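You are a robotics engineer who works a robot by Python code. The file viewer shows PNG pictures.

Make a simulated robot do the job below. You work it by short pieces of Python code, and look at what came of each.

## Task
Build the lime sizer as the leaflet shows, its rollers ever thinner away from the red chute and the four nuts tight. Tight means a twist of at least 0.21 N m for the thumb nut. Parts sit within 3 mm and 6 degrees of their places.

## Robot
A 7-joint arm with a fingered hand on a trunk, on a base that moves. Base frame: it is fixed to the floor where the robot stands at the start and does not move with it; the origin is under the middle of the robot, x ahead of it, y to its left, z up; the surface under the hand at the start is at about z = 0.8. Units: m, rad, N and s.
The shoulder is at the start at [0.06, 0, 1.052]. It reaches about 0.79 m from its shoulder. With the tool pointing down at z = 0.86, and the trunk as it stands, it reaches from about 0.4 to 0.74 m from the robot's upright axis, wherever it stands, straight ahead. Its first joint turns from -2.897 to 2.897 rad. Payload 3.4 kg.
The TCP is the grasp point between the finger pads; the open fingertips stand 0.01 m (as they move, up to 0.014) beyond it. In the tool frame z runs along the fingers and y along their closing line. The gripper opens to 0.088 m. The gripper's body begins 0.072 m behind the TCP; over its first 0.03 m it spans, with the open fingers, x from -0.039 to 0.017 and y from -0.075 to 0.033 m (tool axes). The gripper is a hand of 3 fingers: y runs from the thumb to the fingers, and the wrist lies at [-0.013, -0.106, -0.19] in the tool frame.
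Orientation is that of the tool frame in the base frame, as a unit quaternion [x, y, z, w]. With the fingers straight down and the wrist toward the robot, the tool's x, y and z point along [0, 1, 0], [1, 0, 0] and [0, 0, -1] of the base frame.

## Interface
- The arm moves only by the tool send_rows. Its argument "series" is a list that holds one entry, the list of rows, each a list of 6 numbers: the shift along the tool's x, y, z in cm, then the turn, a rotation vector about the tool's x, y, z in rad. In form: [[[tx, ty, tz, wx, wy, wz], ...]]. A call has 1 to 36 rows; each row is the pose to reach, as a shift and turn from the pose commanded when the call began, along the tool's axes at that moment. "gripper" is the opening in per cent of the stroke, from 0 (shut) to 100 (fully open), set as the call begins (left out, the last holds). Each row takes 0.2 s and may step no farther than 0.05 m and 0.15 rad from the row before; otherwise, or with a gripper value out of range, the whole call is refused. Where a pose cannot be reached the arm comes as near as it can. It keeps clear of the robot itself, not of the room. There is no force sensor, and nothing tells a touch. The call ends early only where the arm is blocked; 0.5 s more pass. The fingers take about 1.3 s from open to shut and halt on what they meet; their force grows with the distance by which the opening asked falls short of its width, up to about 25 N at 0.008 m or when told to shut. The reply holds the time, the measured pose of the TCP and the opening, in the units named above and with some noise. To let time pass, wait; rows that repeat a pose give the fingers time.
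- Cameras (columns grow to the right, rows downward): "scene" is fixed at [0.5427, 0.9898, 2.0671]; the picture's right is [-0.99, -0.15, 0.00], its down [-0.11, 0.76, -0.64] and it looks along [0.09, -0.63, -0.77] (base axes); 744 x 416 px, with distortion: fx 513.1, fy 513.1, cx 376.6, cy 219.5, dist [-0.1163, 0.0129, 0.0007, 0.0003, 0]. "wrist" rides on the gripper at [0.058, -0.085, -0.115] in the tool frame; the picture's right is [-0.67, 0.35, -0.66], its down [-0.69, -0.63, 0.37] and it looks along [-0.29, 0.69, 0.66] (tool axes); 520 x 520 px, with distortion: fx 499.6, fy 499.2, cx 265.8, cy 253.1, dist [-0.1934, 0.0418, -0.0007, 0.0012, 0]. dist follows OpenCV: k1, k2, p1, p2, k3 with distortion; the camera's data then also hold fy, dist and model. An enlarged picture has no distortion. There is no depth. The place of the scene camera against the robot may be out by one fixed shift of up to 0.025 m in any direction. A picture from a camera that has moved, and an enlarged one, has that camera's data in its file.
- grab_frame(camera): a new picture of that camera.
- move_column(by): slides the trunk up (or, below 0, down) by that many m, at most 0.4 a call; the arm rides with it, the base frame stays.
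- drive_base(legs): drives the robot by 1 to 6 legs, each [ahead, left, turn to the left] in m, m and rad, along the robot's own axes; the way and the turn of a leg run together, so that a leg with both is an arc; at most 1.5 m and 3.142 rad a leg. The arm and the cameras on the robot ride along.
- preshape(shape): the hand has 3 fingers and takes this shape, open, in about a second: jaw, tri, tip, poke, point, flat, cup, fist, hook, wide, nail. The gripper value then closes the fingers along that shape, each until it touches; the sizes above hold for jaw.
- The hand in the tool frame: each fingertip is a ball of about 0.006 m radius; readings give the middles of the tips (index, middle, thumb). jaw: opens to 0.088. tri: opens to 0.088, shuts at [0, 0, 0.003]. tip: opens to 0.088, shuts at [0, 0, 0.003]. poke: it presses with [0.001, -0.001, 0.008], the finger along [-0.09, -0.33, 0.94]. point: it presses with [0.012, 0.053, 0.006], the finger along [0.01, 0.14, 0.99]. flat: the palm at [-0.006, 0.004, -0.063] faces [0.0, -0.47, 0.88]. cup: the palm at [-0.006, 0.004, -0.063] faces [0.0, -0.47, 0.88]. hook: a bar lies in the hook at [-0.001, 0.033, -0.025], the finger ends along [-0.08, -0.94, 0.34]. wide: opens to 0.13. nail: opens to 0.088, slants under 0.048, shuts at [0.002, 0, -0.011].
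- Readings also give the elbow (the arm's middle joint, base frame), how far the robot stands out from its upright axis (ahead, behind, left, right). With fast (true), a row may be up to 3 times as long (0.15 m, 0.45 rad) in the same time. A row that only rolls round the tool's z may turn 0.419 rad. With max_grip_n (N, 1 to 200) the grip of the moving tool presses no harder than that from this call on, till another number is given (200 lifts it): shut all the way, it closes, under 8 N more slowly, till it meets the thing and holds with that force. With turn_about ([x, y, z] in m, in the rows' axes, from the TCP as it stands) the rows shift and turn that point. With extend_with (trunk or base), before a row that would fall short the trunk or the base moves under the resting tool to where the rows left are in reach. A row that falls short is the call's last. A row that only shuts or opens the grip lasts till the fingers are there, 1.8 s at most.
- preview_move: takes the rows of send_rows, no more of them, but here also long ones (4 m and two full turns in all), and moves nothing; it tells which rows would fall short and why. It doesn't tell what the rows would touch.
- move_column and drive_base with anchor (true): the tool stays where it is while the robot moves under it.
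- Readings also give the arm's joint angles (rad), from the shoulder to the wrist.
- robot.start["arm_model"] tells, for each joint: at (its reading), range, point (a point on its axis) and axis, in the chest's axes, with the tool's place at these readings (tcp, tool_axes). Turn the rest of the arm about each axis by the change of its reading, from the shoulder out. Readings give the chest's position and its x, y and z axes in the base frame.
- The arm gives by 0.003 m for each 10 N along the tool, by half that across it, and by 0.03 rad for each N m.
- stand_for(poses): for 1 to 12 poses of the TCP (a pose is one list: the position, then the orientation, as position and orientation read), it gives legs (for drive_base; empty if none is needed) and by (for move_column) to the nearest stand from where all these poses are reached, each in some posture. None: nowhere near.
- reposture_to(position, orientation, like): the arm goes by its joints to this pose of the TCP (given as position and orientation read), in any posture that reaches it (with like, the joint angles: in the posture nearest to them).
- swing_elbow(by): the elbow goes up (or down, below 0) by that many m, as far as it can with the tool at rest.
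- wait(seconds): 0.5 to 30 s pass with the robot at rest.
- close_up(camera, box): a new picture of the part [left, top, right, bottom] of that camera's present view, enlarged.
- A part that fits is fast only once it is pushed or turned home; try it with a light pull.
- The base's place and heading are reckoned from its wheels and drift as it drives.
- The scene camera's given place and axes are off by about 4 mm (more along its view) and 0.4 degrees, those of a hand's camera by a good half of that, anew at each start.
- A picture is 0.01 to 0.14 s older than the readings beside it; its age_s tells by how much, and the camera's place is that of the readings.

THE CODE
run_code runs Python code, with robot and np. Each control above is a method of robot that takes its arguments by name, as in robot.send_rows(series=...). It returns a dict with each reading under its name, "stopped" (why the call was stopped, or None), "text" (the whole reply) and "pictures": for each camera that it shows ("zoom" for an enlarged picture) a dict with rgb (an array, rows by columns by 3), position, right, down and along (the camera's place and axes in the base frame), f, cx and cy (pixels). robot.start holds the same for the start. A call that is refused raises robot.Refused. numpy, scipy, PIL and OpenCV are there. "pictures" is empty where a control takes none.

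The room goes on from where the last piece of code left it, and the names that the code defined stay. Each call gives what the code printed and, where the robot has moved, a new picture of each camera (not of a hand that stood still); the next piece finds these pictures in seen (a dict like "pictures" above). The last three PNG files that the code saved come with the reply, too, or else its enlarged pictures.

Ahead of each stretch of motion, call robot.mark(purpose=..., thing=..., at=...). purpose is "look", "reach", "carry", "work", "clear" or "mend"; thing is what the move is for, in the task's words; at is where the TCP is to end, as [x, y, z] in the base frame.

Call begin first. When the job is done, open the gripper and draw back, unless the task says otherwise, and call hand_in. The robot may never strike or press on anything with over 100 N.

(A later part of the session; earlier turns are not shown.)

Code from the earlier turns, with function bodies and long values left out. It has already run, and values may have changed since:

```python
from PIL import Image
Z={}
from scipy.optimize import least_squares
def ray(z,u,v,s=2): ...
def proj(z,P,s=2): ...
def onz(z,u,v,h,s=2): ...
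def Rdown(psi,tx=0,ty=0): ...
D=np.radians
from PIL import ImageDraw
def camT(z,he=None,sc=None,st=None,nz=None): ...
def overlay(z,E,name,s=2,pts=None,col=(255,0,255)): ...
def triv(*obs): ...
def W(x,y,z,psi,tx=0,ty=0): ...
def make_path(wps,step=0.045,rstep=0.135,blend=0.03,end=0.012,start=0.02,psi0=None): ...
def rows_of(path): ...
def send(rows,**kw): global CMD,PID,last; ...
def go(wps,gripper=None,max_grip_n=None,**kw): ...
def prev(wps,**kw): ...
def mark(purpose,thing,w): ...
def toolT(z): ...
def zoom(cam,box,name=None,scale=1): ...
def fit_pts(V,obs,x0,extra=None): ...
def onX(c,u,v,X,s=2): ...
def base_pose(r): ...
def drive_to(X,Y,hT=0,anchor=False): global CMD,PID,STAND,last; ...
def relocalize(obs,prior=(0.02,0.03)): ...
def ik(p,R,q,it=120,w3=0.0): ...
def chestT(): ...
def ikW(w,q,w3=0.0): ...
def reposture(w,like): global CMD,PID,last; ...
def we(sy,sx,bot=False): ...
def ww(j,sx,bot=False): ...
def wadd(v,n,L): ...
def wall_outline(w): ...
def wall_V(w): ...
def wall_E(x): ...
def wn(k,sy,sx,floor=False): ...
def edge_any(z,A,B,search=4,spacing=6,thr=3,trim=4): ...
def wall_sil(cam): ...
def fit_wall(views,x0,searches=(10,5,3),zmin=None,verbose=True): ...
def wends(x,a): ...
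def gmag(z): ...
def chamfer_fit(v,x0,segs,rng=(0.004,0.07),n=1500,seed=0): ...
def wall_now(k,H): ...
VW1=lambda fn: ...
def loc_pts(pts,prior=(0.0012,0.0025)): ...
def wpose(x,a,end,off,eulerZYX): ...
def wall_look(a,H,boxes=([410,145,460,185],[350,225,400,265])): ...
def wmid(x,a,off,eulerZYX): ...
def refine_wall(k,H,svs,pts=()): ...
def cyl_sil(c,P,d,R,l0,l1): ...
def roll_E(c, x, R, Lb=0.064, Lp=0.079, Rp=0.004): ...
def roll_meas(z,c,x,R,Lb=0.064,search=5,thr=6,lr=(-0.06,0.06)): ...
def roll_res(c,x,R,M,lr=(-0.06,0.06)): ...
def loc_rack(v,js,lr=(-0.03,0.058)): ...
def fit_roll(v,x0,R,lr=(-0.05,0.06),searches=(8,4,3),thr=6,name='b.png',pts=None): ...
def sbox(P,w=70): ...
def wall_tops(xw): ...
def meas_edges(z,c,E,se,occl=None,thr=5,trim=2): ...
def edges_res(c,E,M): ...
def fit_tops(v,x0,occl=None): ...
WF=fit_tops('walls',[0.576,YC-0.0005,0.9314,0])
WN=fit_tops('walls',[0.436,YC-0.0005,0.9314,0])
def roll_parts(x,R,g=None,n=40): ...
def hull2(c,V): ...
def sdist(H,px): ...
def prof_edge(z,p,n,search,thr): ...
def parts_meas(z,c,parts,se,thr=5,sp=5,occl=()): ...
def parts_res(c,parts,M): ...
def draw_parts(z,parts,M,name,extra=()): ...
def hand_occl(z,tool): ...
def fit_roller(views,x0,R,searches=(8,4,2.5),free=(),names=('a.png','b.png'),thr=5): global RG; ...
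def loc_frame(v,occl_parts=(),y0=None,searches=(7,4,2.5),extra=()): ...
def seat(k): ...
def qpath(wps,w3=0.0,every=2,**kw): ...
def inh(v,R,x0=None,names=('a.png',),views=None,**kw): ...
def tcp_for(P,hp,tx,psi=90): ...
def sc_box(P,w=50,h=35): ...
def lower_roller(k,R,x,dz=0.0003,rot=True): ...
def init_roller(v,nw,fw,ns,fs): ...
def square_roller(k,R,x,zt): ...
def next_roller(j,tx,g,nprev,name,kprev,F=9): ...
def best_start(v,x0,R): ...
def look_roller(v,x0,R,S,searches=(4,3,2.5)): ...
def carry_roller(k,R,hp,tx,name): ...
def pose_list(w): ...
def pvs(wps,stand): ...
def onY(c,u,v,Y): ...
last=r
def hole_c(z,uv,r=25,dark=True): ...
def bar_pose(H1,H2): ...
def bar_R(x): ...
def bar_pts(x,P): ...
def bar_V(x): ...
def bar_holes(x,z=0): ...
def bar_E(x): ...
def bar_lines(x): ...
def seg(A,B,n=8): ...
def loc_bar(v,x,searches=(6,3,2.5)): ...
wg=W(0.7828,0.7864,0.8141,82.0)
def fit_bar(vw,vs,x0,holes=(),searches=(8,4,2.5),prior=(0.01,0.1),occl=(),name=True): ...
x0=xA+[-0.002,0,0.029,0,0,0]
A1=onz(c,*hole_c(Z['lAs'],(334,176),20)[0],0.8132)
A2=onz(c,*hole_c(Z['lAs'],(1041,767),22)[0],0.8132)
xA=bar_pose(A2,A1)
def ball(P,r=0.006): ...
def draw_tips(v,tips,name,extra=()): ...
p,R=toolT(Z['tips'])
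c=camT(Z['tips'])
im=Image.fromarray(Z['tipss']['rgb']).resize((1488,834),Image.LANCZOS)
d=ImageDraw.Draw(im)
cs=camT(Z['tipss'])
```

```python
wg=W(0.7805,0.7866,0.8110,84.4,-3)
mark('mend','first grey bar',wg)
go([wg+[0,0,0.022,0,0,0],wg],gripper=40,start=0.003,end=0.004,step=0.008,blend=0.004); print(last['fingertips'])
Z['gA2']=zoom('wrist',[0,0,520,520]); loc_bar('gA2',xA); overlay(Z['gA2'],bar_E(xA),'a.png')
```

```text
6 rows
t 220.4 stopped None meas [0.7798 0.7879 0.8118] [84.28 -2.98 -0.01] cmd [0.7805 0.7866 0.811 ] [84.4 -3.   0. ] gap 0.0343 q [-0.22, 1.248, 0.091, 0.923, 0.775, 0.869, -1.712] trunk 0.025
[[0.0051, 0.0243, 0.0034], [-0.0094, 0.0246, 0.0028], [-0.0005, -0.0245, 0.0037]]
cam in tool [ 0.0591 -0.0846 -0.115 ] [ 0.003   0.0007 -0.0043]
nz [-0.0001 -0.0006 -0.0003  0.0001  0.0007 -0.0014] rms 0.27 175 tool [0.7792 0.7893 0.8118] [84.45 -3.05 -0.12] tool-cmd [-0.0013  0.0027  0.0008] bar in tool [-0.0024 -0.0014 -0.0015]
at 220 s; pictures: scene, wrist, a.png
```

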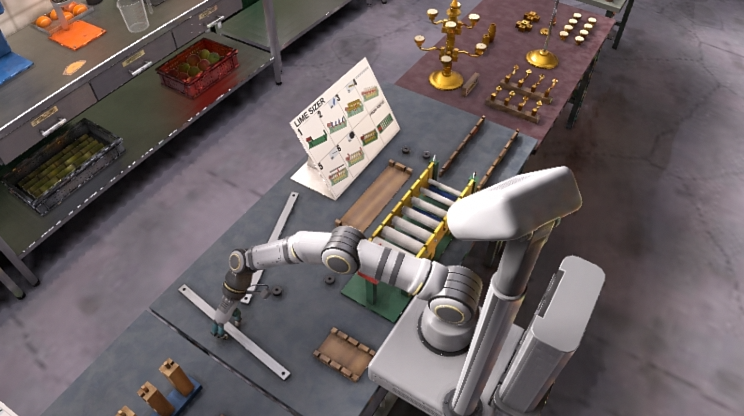

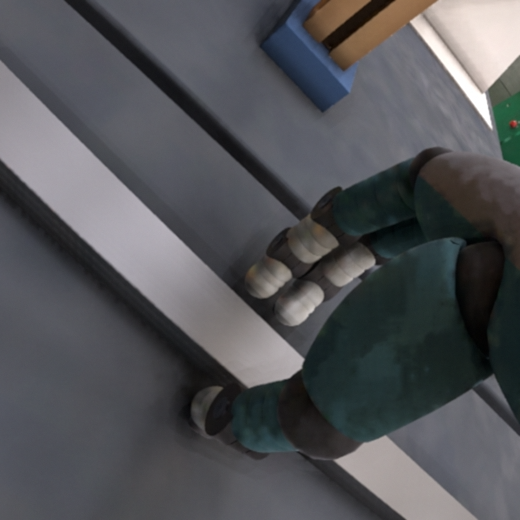

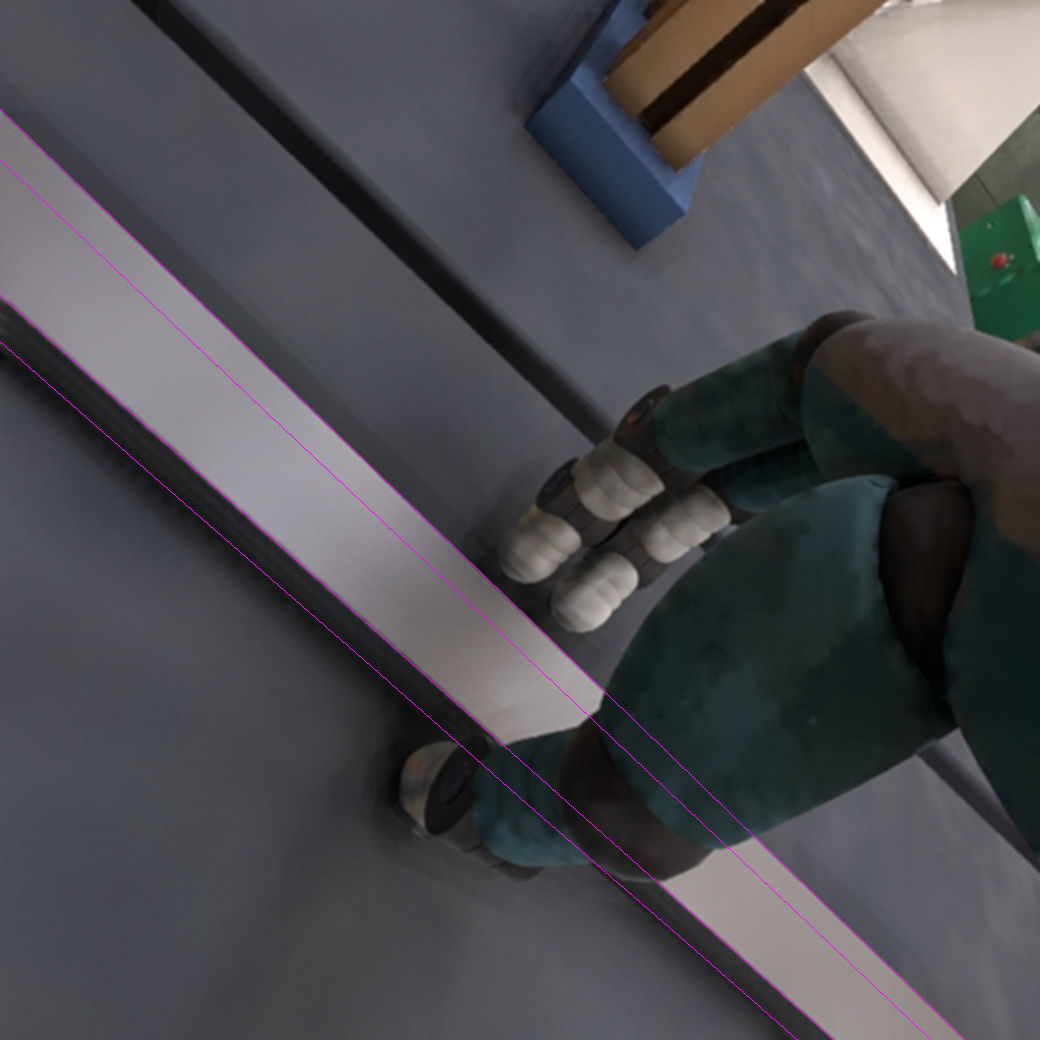

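```python
wg=W(0.7815,0.7864,0.8097,84.4,-3)
send(rows_of([wg,wg]),gripper=0,max_grip_n=18); print(last['fingertips'])
Z['gA3']=zoom('wrist',[0,0,520,520]); loc_bar('gA3',xA); overlay(Z['gA3'],bar_E(xA),'a.png')
Z['gAz']=zoom('wrist',[170,240,370,440],'b.png',2)
```

```text
t 221.4 stopped None meas [0.7811 0.7862 0.8115] [84.42 -2.92 -0.26] cmd [0.7815 0.7864 0.8097] [84.4 -3.   0. ] gap 0.0186 q [-0.222, 1.253, 0.087, 0.913, 0.771, 0.873, -1.707] trunk 0.025
[[0.0045, 0.0159, 0.0045], [-0.0091, 0.0163, 0.0031], [0.0001, -0.0173, 0.0028]]
cam in tool [ 0.0589 -0.0844 -0.1144] [ 0.0004 -0.0002 -0.0007]
nz [ 0.0001  0.0005  0.0008  0.0002  0.0009 -0.0009] rms 0.2 189 tool [0.7809 0.7887 0.8118] [84.41 -2.92 -0.23] tool-cmd [-0.0006  0.0023  0.0021] bar in tool [-0.0005 -0.0009 -0.0014]
at 221 s; pictures: scene, wrist, a.png, b.png
```

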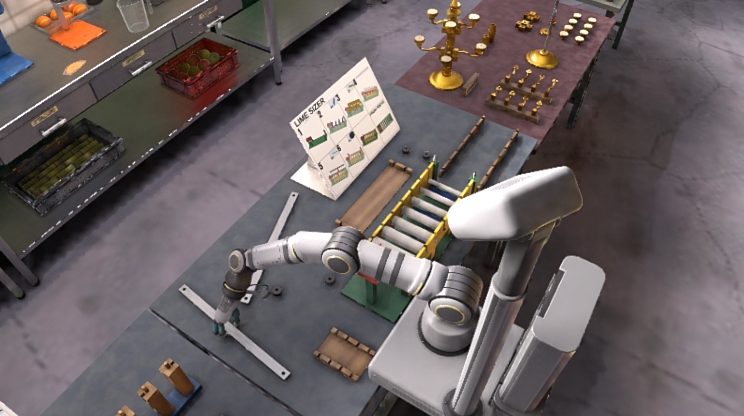

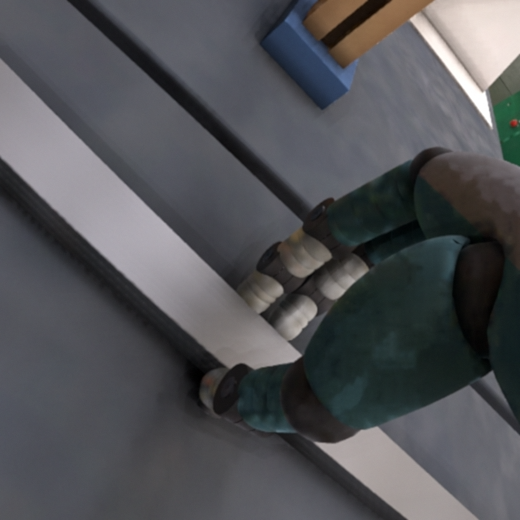

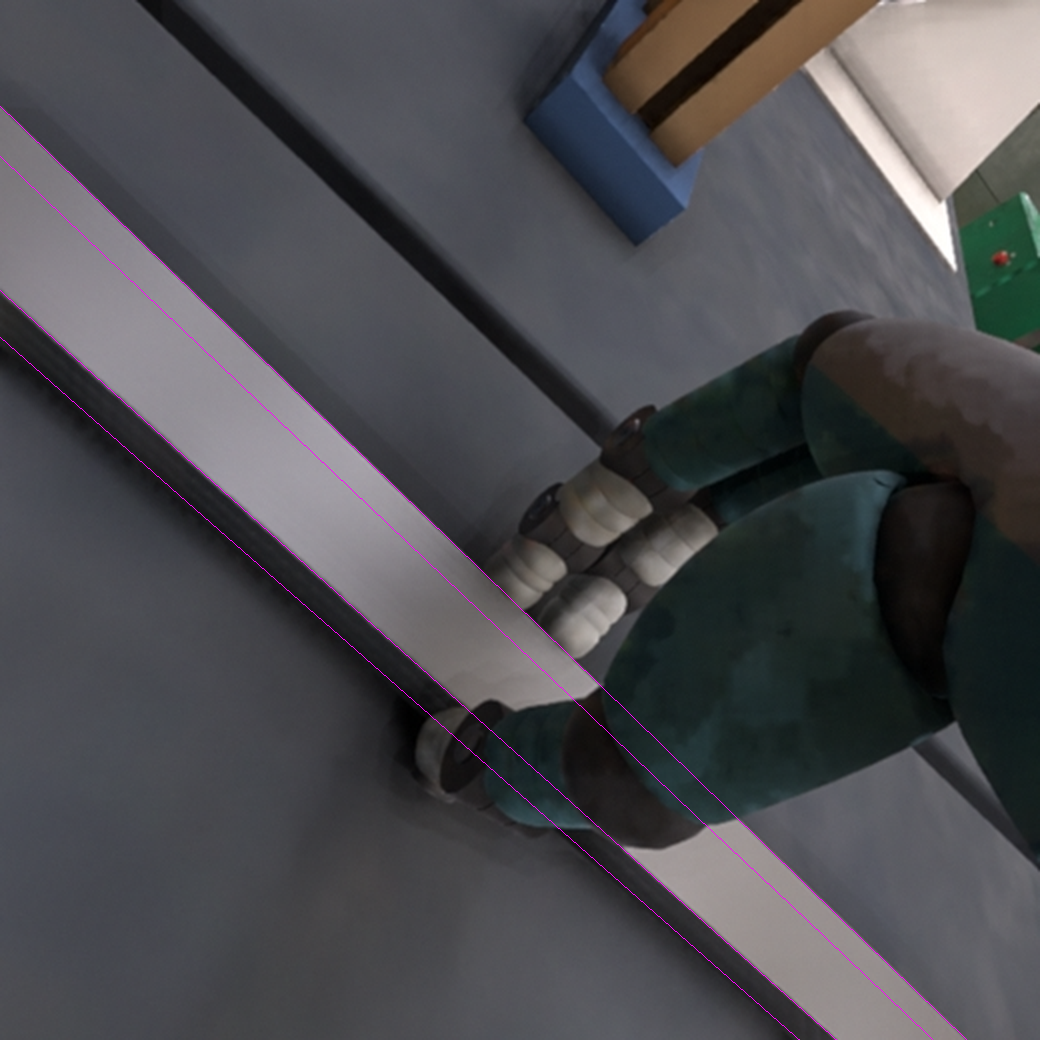

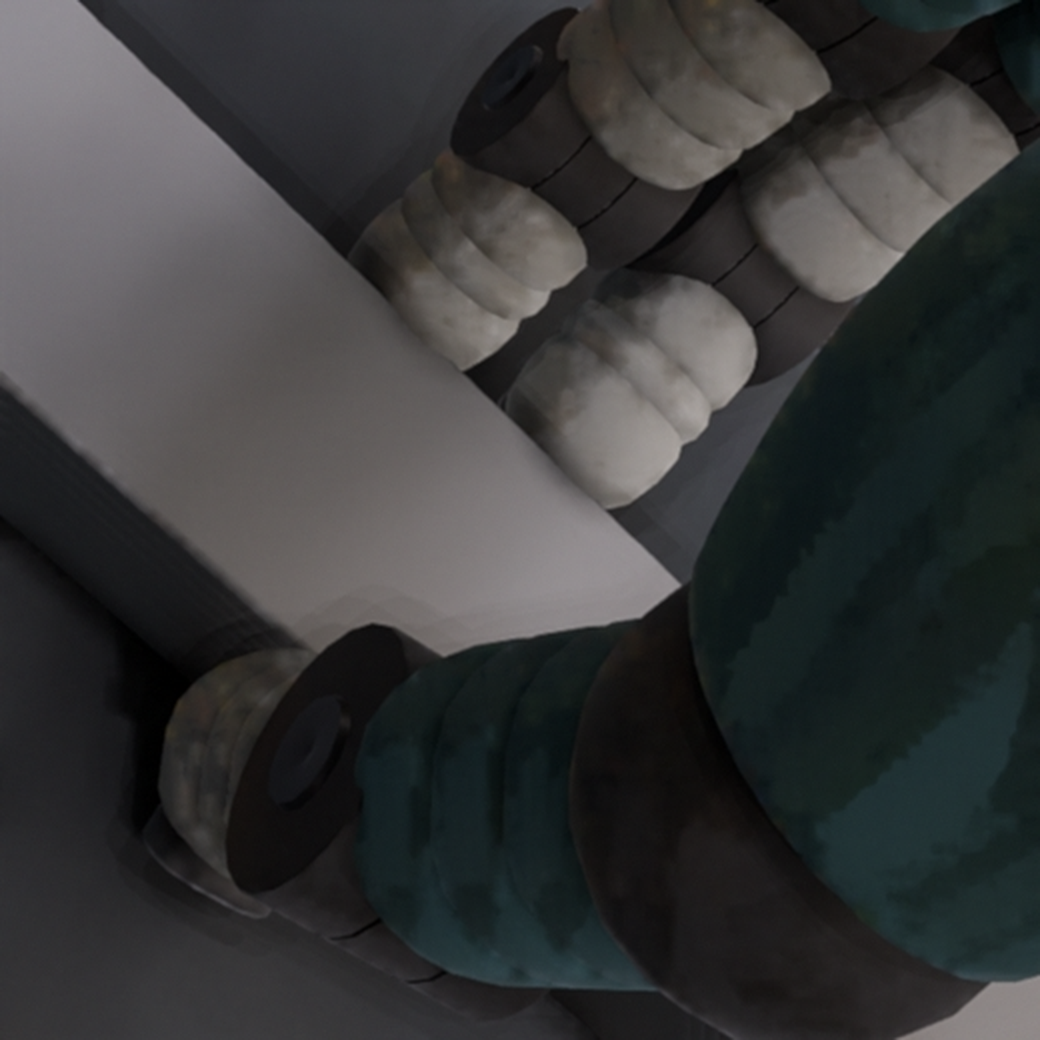

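```python
mark('carry','first grey bar',W(0.436,0.2264,0.94,0))
go([wg+[0,0,0.019,0,0,0]],start=0.003,end=0.005,step=0.006); print(last['fingertips'])
Z['lA']=zoom('wrist',[0,0,520,520]); Z['lAs']=zoom('scene',[175,265,310,380])
x0=xA+[0,0,0.014,0,0,0]
xb=fit_bar('lA','lAs',x0,searches=(12,6,3))
```

```text
5 rows
t 223.4 stopped None meas [0.7811 0.787  0.8291] [84.42 -3.   -0.12] cmd [0.7815 0.7864 0.8287] [84.4 -3.  -0. ] gap 0.0176 q [-0.244, 1.199, 0.037, 0.948, 0.822, 0.899, -1.71] trunk 0.025
[[0.0049, 0.0151, 0.0029], [-0.009, 0.0162, 0.0033], [0.0002, -0.0154, 0.0033]]
cam in tool [ 0.0582 -0.0844 -0.1137] [ 0.0013 -0.0002 -0.0021]
bar [0.7814 0.7882 0.8299] [175.08   0.58  -0.1 ] rms 0.38 186 sd [0.01   0.0023 0.0026 0.0042 0.0048 0.0286] in hand [ 0.     -0.0007 -0.002 ] [ 0.9999 -0.0087 -0.0136]
at 223 s; pictures: scene, wrist, a.png, b.png
```

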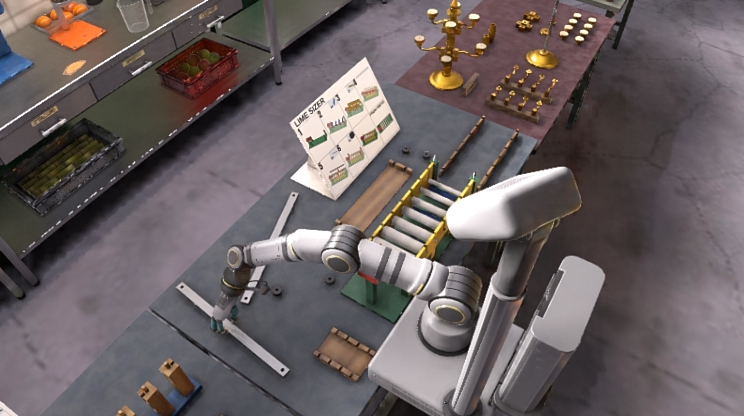

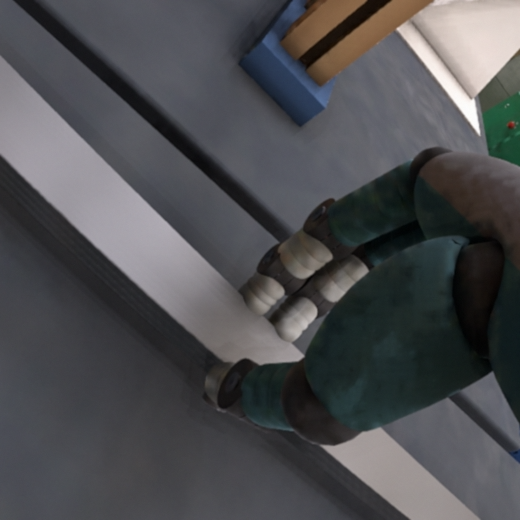

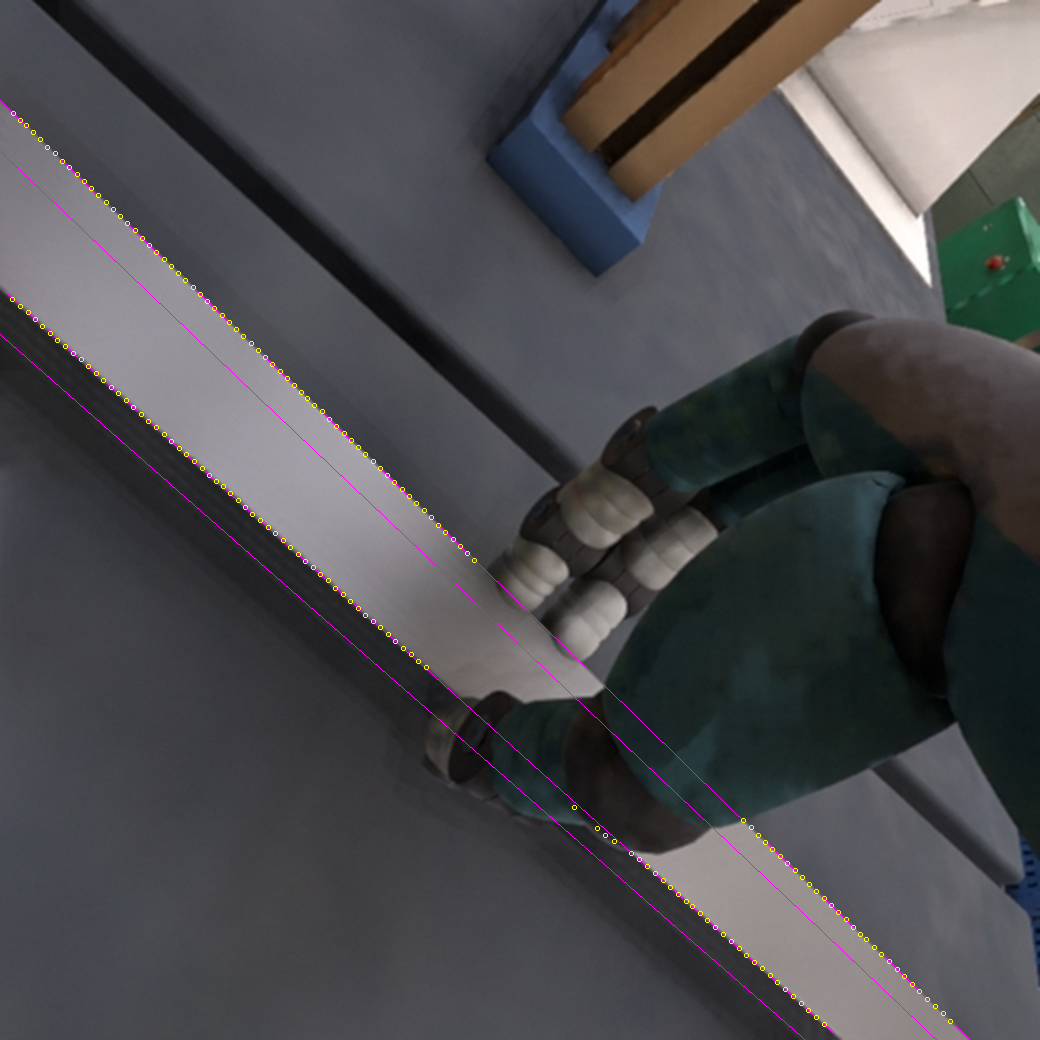

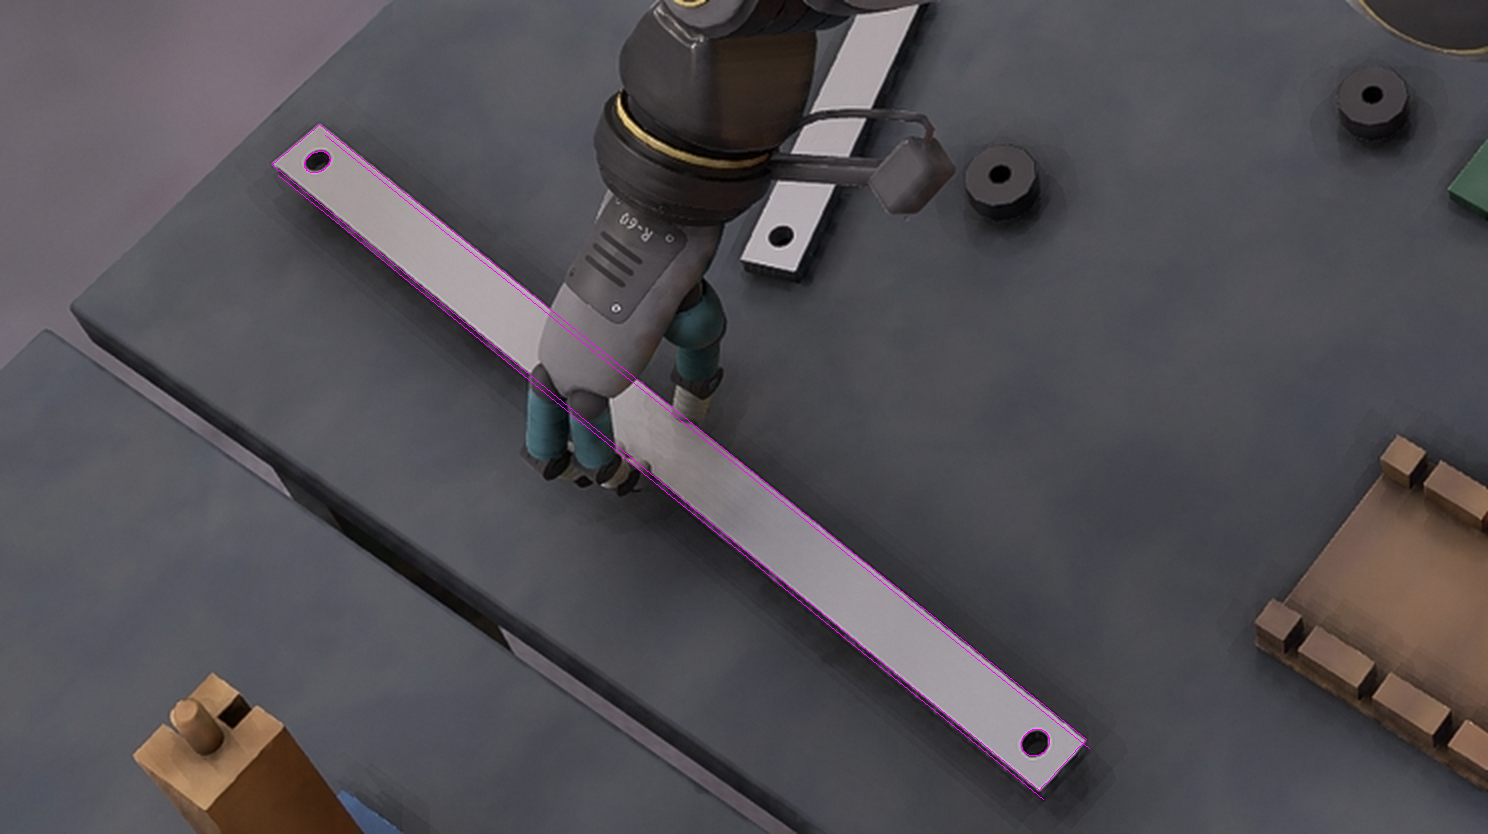

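```python
Z['lAz']=zoom('wrist',[170,240,370,440],'c.png',2)
hs=[('lAs',-1,hole_c(Z['lAs'],(317,160),20)[0]),('lAs',1,hole_c(Z['lAs'],(1036,742),22)[0])]
xb=fit_bar('lA','lAs',xb,holes=hs,searches=(3,2.5),name=False)
Z['lAe']=zoom('scene',[270,358,300,384]); overlay(Z['lAe'],bar_E(xb),'b.png')
Z['lAm']=zoom('scene',[205,305,245,335],'a.png',2)
```

```text
bar [0.7817 0.7881 0.83  ] [174.98   0.45  -0.05] rms 0.25 188 sd [0.0002 0.0001 0.0001 0.0005 0.0007 0.004 ] in hand [-0.0003 -0.0007 -0.0021] [ 0.9999 -0.007  -0.0113]
at 223 s; pictures: c.png, b.png, a.png
```

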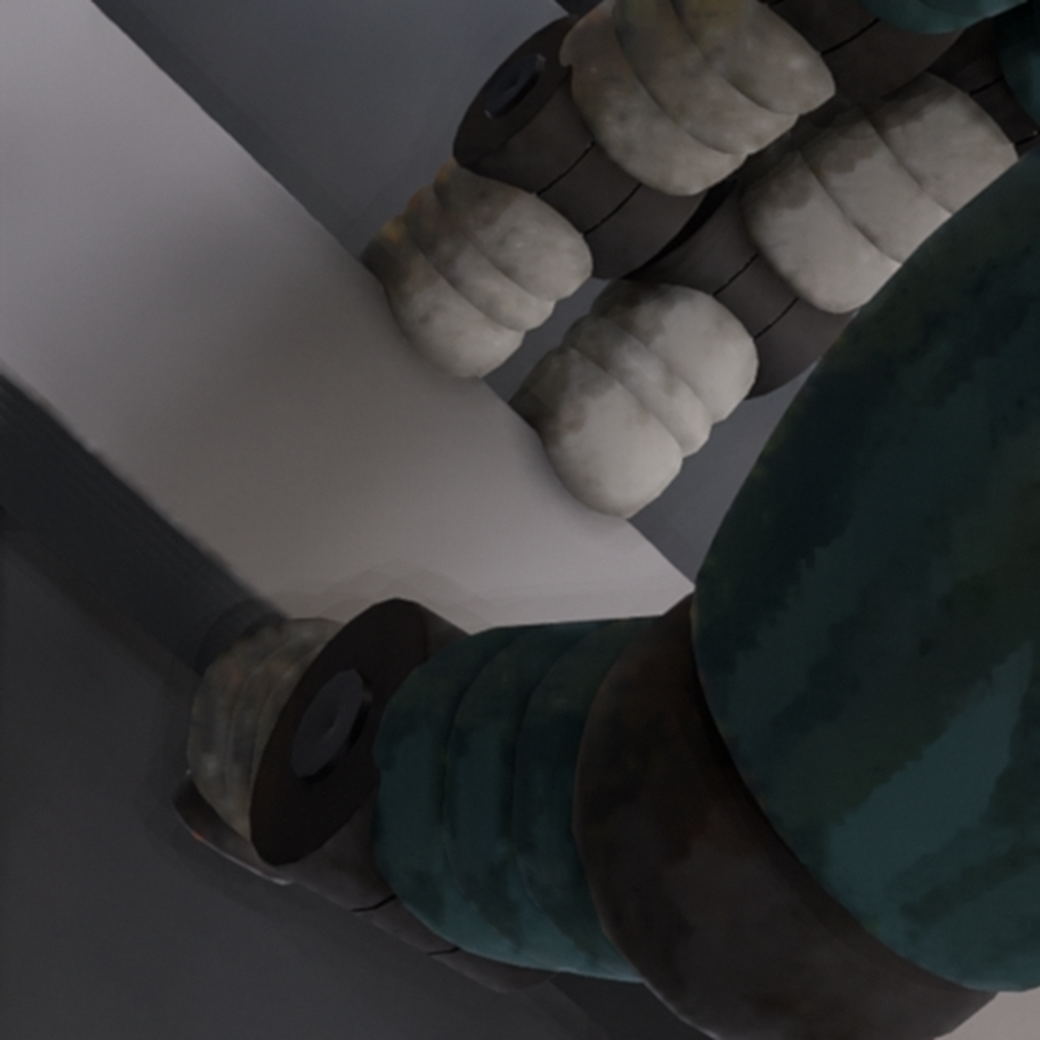

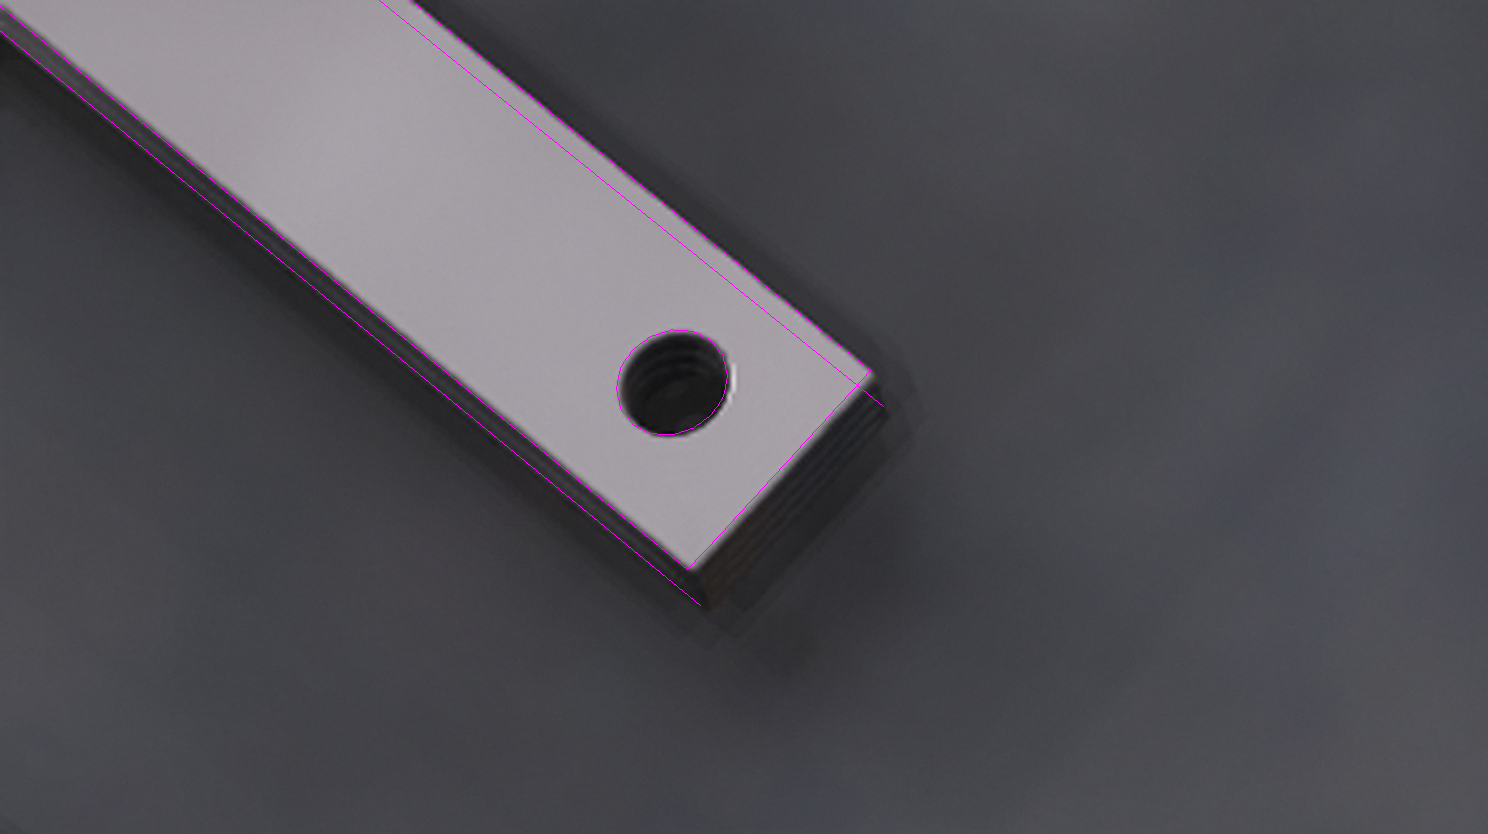

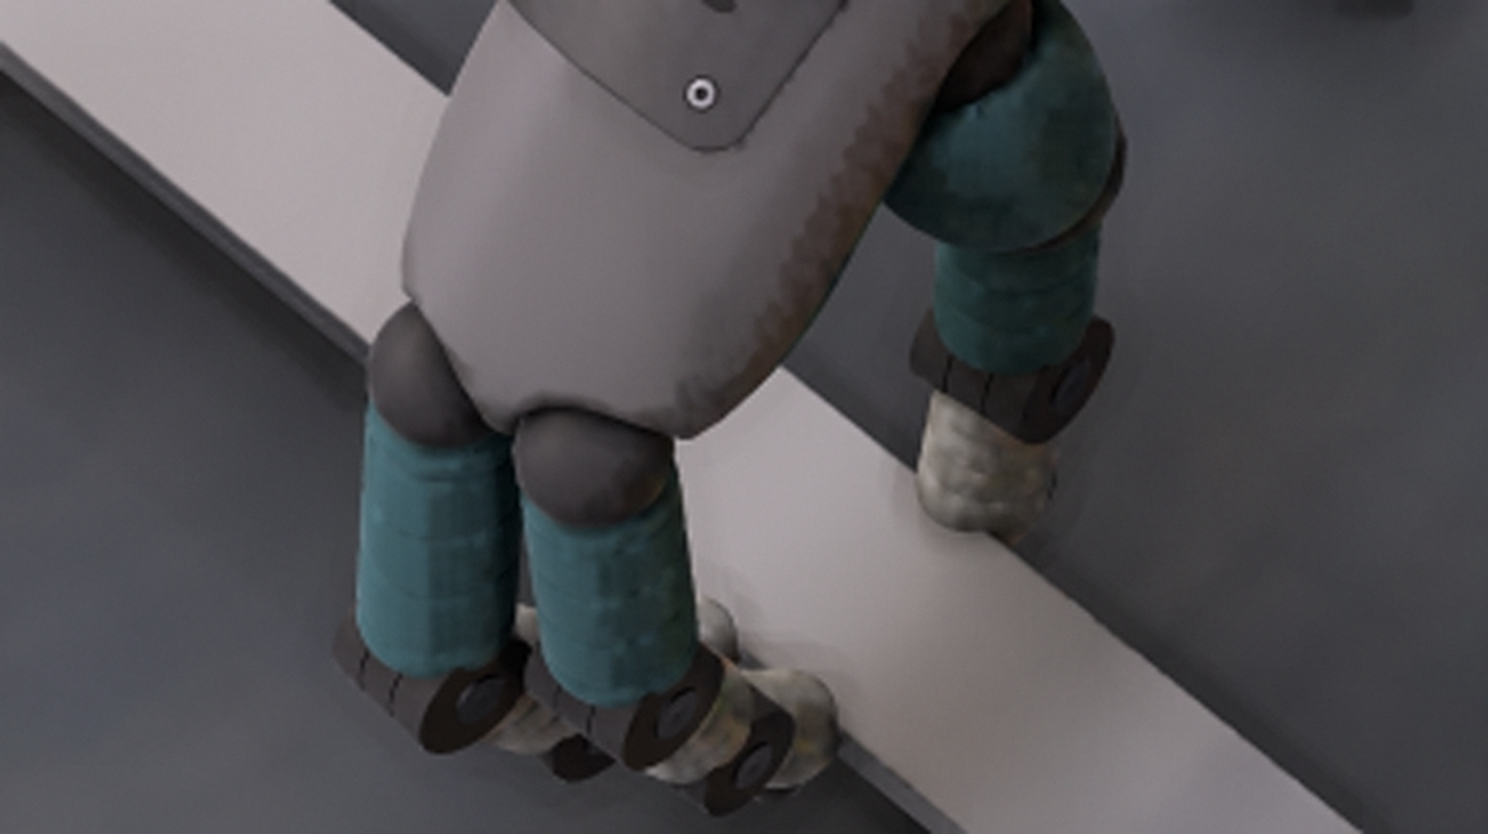

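```python
BOX={'chute':([0.474,0.408,0.8],[0.538,0.525,0.979]),'leaf':([0.805,-0.17,0.8],[1.0,0.25,1.06]),'shoulder':([0.15,0.42,0.8],[0.36,0.62,1.25]),'platform':([0.1,0.42,0.8],[0.385,0.73,0.94]),'frame':([0.424,0.01,0.8],[0.588,0.44,0.932]),'holder':([0.42,0.62,0.8],[0.59,0.75,0.832])}
for i,(X,Y) in enumerate([(0.436,0.0236),(0.576,0.0236),(0.436,0.4293),(0.576,0.4293)]): BOX['stud%d'%i]=([X-0.004,Y-0.004,0.9],[X+0.004,Y+0.004,0.956])
def clear_bar(wps,**kw):
    best={k:9 for k in BOX}
    for w in make_path(wps,**{**kw,'step':0.01,'rstep':0.01*kw.get('rstep',0.135)/kw.get('step',0.045)}):
        R=Rdown(*w[3:]); P=np.array([w[:3]+R@[s,y,0.006] for s in np.linspace(-0.217,0.217,88) for y in(-0.012,0,0.012)])
        for k,(a,b) in BOX.items(): best[k]=min(best[k],np.linalg.norm(np.maximum(0,np.maximum(a-P,P-b)),axis=1).min())
    print({k:round(v,3) for k,v in best.items()})
wps=[W(0.775,0.775,0.90,83,-3),W(0.67,0.57,1.008,50,-3),W(0.46,0.255,1.008,3,-3),W(0.436,0.2244,0.982,-0.5,-3,0)]
kw=dict(start=0.008,end=0.007,blend=[0.04,0.06,0.025],step=0.04,rstep=0.10)
clear_bar(wps,**kw); prev(wps,**kw); qpath(wps,every=3,**kw)
print(Rdown(0,0,D(1))[:,0])
```

```text
{'chute': np.float64(0.021), 'leaf': np.float64(0.083), 'shoulder': np.float64(0.066), 'platform': np.float64(0.054), 'frame': np.float64(0.043), 'holder': np.float64(0.042), 'stud0': np.float64(0.02), 'stud1': np.float64(0.082), 'stud2': np.float64(0.02), 'stud3': np.float64(0.045)}
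24 rows: every row is in reach
fingertips at the last pose, as now bent (base frame): [[0.5, 0.015, 0.98], [0.494, 0.002, 0.98], [0.469, 0.024, 0.978]]
[0.781 0.785 0.836] [84. -3. -0.] [-0.26  1.17  0.    0.98  0.86  0.91 -1.72] 
[0.772 0.768 0.895] [82. -3. -0.] [-0.23  0.95  0.    1.17  0.85  0.91 -1.69] 
[0.726 0.68  0.95 ] [68. -3.  0.] [-0.08  0.53  0.    1.71  0.94  0.78 -1.74] 
[0.678 0.587 0.996] [53. -3.  0.] [ 0.12  0.19  0.    2.03  0.93  0.76 -1.68] 
[0.617 0.491 1.008] [38. -3.  0.] [ 0.43 -0.05 -0.    2.27  0.93  0.79 -1.72] 
[0.554 0.396 1.008] [24. -3.  0.] [ 0.81 -0.14 -0.    2.37  0.91  0.87 -1.81] 
[0.49  0.3   1.008] [10. -3.  0.] [ 1.18 -0.08 -0.    2.31  0.88  0.95 -1.89] 
[0.445 0.236 0.992] [ 1. -3.  0.] [ 1.39  0.07 -0.    2.2   0.89  0.95 -1.96] 
[0.436 0.224 0.982] [-0. -3.  0.] [ 1.42  0.11  0.    2.18  0.9   0.94 -1.99] 
[0.     0.9998 0.0175]
at 223 s; pictures: scene, wrist
```

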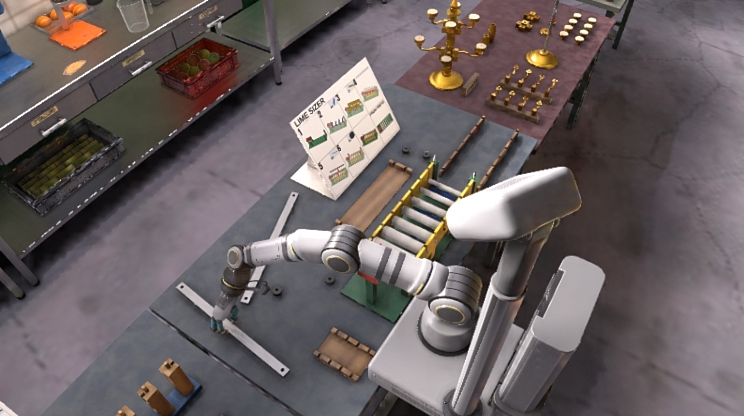

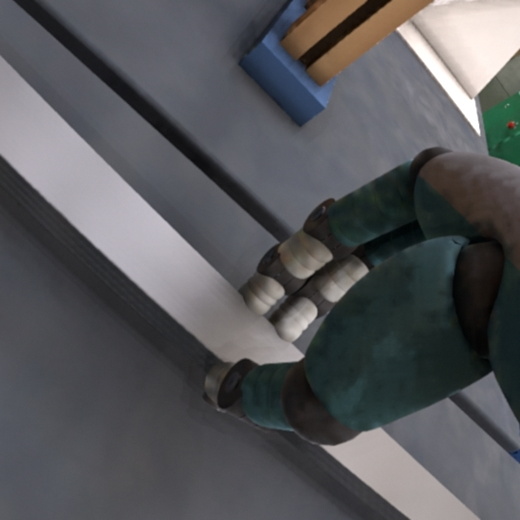

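```python
wps=[W(0.777,0.77,0.90,82,-3),W(0.715,0.49,1.005,38,-3),W(0.60,0.235,1.005,3,-3,-1),W(0.465,0.2244,1.003,-0.3,-3,-1.8),W(0.4365,0.2244,0.983,-0.4,-3,-1.8)]
kw=dict(start=0.008,end=0.007,blend=[0.04,0.08,0.06,0.015],step=0.04,rstep=0.10)
clear_bar(wps,**kw); qpath(wps,every=4,**kw)
t=robot.preview_move(series=[rows_of(make_path(wps,**kw))])['text']; print(t)
if 'every row is in reach' in t:
    go(wps,**kw); print(last['fingertips'])
    Z['hA']=zoom('wrist',[0,0,520,520],'a.png',2); Z['hAs']=zoom('scene',[330,150,520,300],'b.png',2)
```

```text
{'chute': np.float64(0.007), 'leaf': np.float64(0.001), 'shoulder': np.float64(0.066), 'platform': np.float64(0.051), 'frame': np.float64(0.038), 'holder': np.float64(0.042), 'stud0': np.float64(0.027), 'stud1': np.float64(0.046), 'stud2': np.float64(0.015), 'stud3': np.float64(0.039)}
[0.781 0.785 0.836] [84. -3. -0.] [-0.26  1.17  0.    0.98  0.86  0.91 -1.72] 
[0.768 0.728 0.916] [75. -3.  0.] [-0.17  0.81  0.    1.35  0.88  0.86 -1.7 ] 
[0.736 0.584 0.97 ] [53. -3.  0.] [ 0.12  0.43  0.    1.78  0.93  0.76 -1.67] 
[0.691 0.438 1.004] [31. -3. -0.] [ 0.46  0.22  0.    1.96  0.9   0.75 -1.61] 
[0.626 0.293 1.005] [11. -3. -1.] [ 0.84  0.21  0.    1.97  0.9   0.76 -1.64] 
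[0.495 0.227 1.003] [ 0. -3. -2.] [ 1.24  0.1   0.    2.12  0.91  0.87 -1.84] 
[0.436 0.224 0.983] [-0. -3. -2.] [ 1.41  0.09  0.    2.21  0.92  0.92 -2.02] 
every row is in reach
fingertips at the last pose, as now bent (base frame): [[0.5, 0.015, 0.98], [0.495, 0.002, 0.981], [0.47, 0.024, 0.979]]
25 rows
t 229.5 stopped None meas [0.4375 0.2235 0.983 ] [-0.56 -3.07 -1.79] cmd [0.4365 0.2244 0.983 ] [-0.4 -3.  -1.8] gap 0.0175 q [0.749, 0.108, -0.675, 2.211, 0.984, 0.956, -2.053] trunk 0.025
[[0.0049, 0.0151, 0.0029], [-0.0096, 0.0151, 0.0026], [0.0002, -0.0154, 0.0033]]
cam in tool [ 0.0597 -0.086  -0.1156] [ 0.0029 -0.001  -0.0011]
at 229 s; pictures: scene, wrist, a.png, b.png
```

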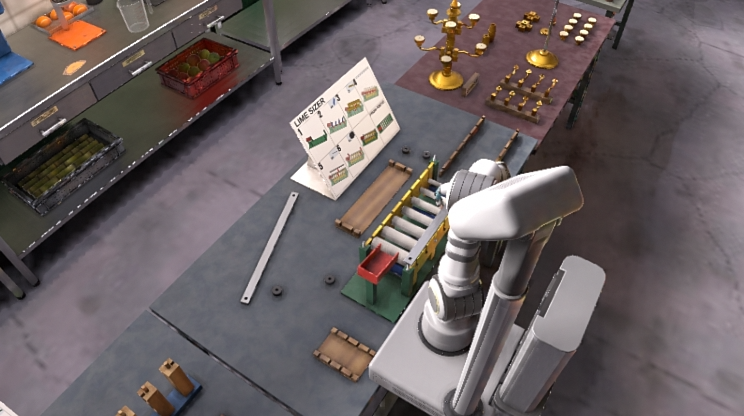

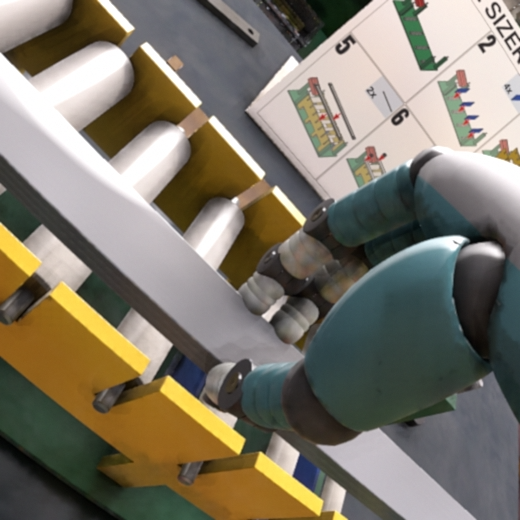

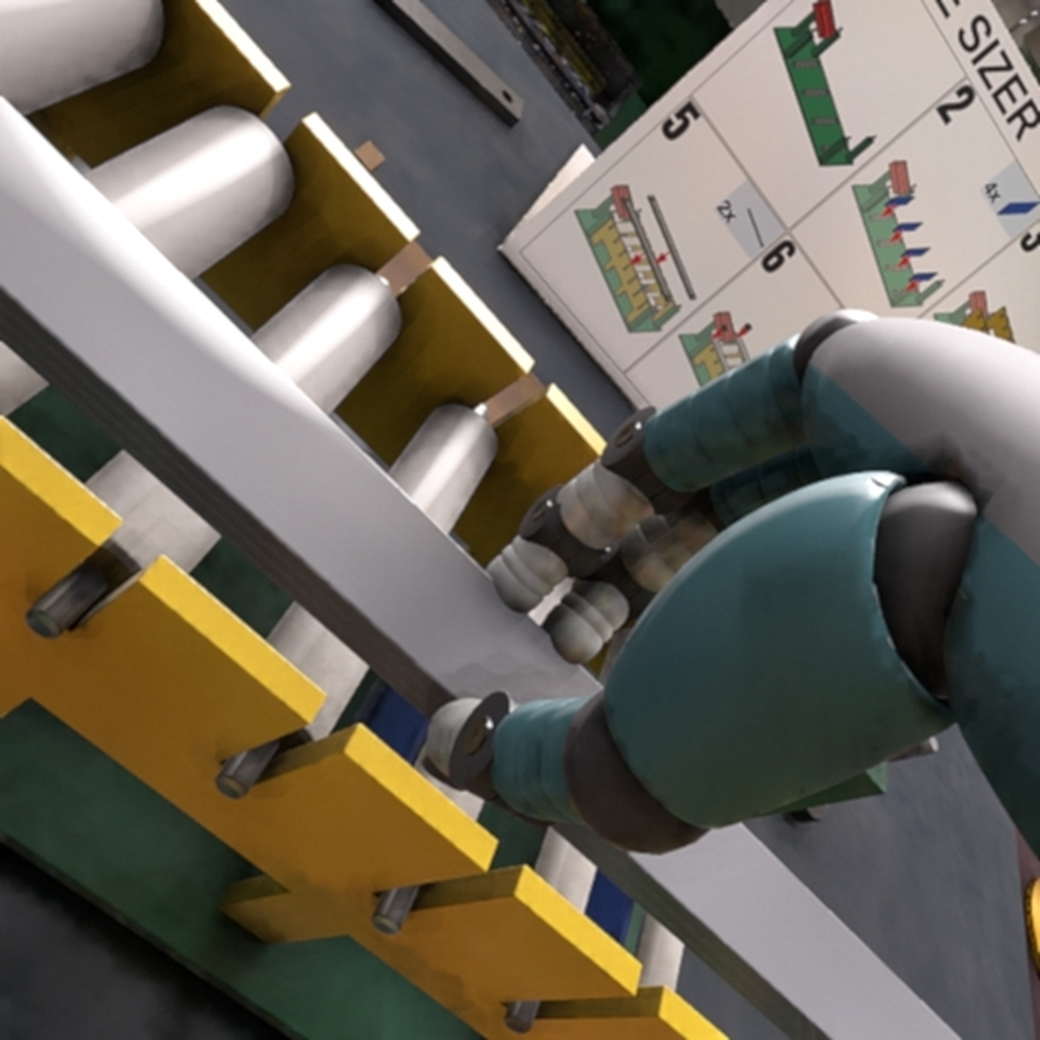

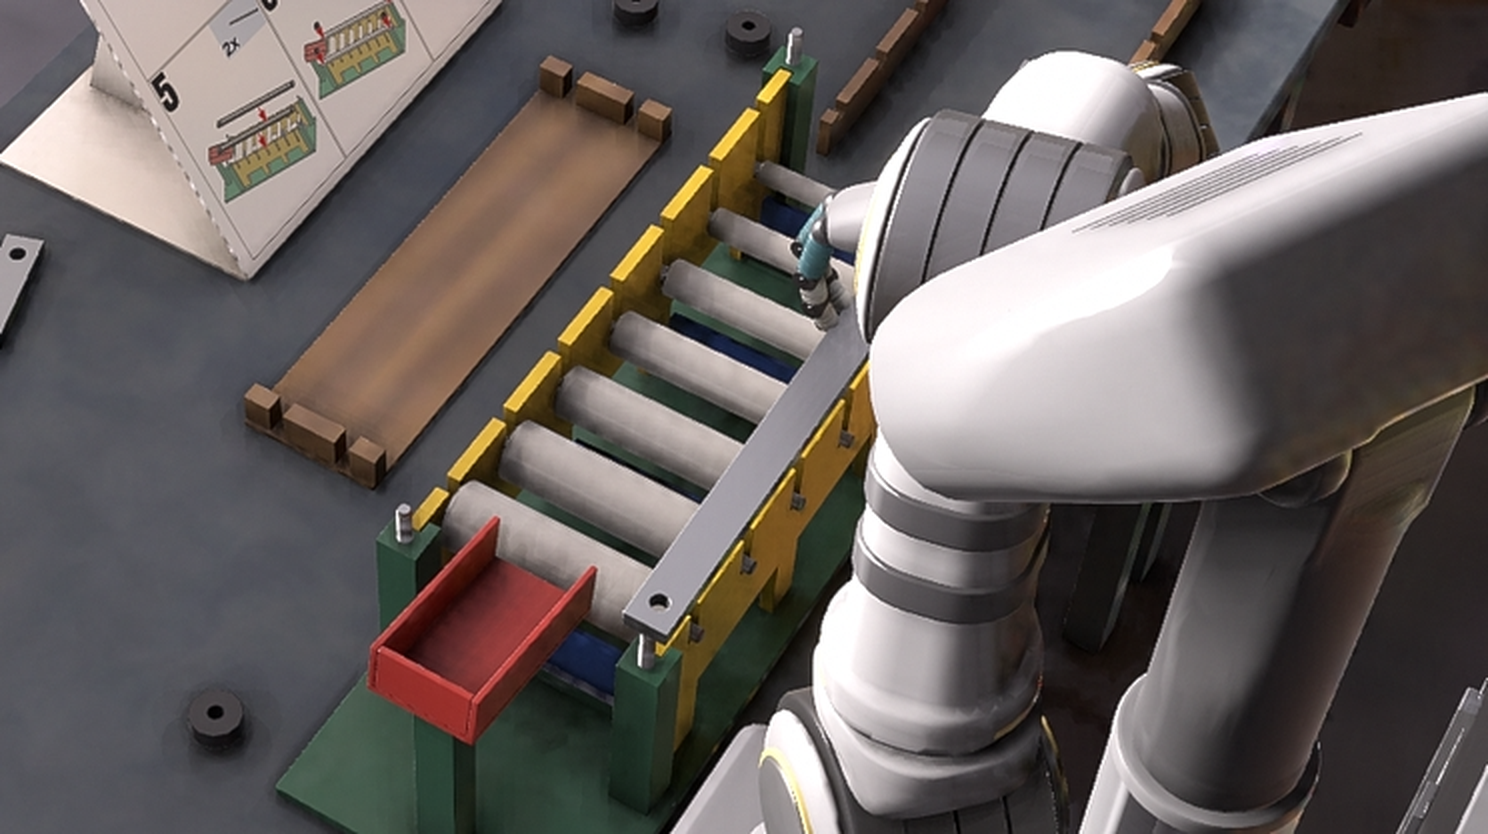

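```python
x0=np.array([0.437,0.2264,0.985,D(90),D(-1.1),0])
overlay(Z['hA'],wall_tops(WF)+wall_tops(WN)+bar_E(x0),'a.png')
Z['hAe']=zoom('scene',sc_box([0.436,0.40,0.97],30,22)); overlay(Z['hAe'],wall_tops(WF)+wall_tops(WN)+bar_E(x0),'b.png')
```

```text
at 229 s; pictures: a.png, b.png
```

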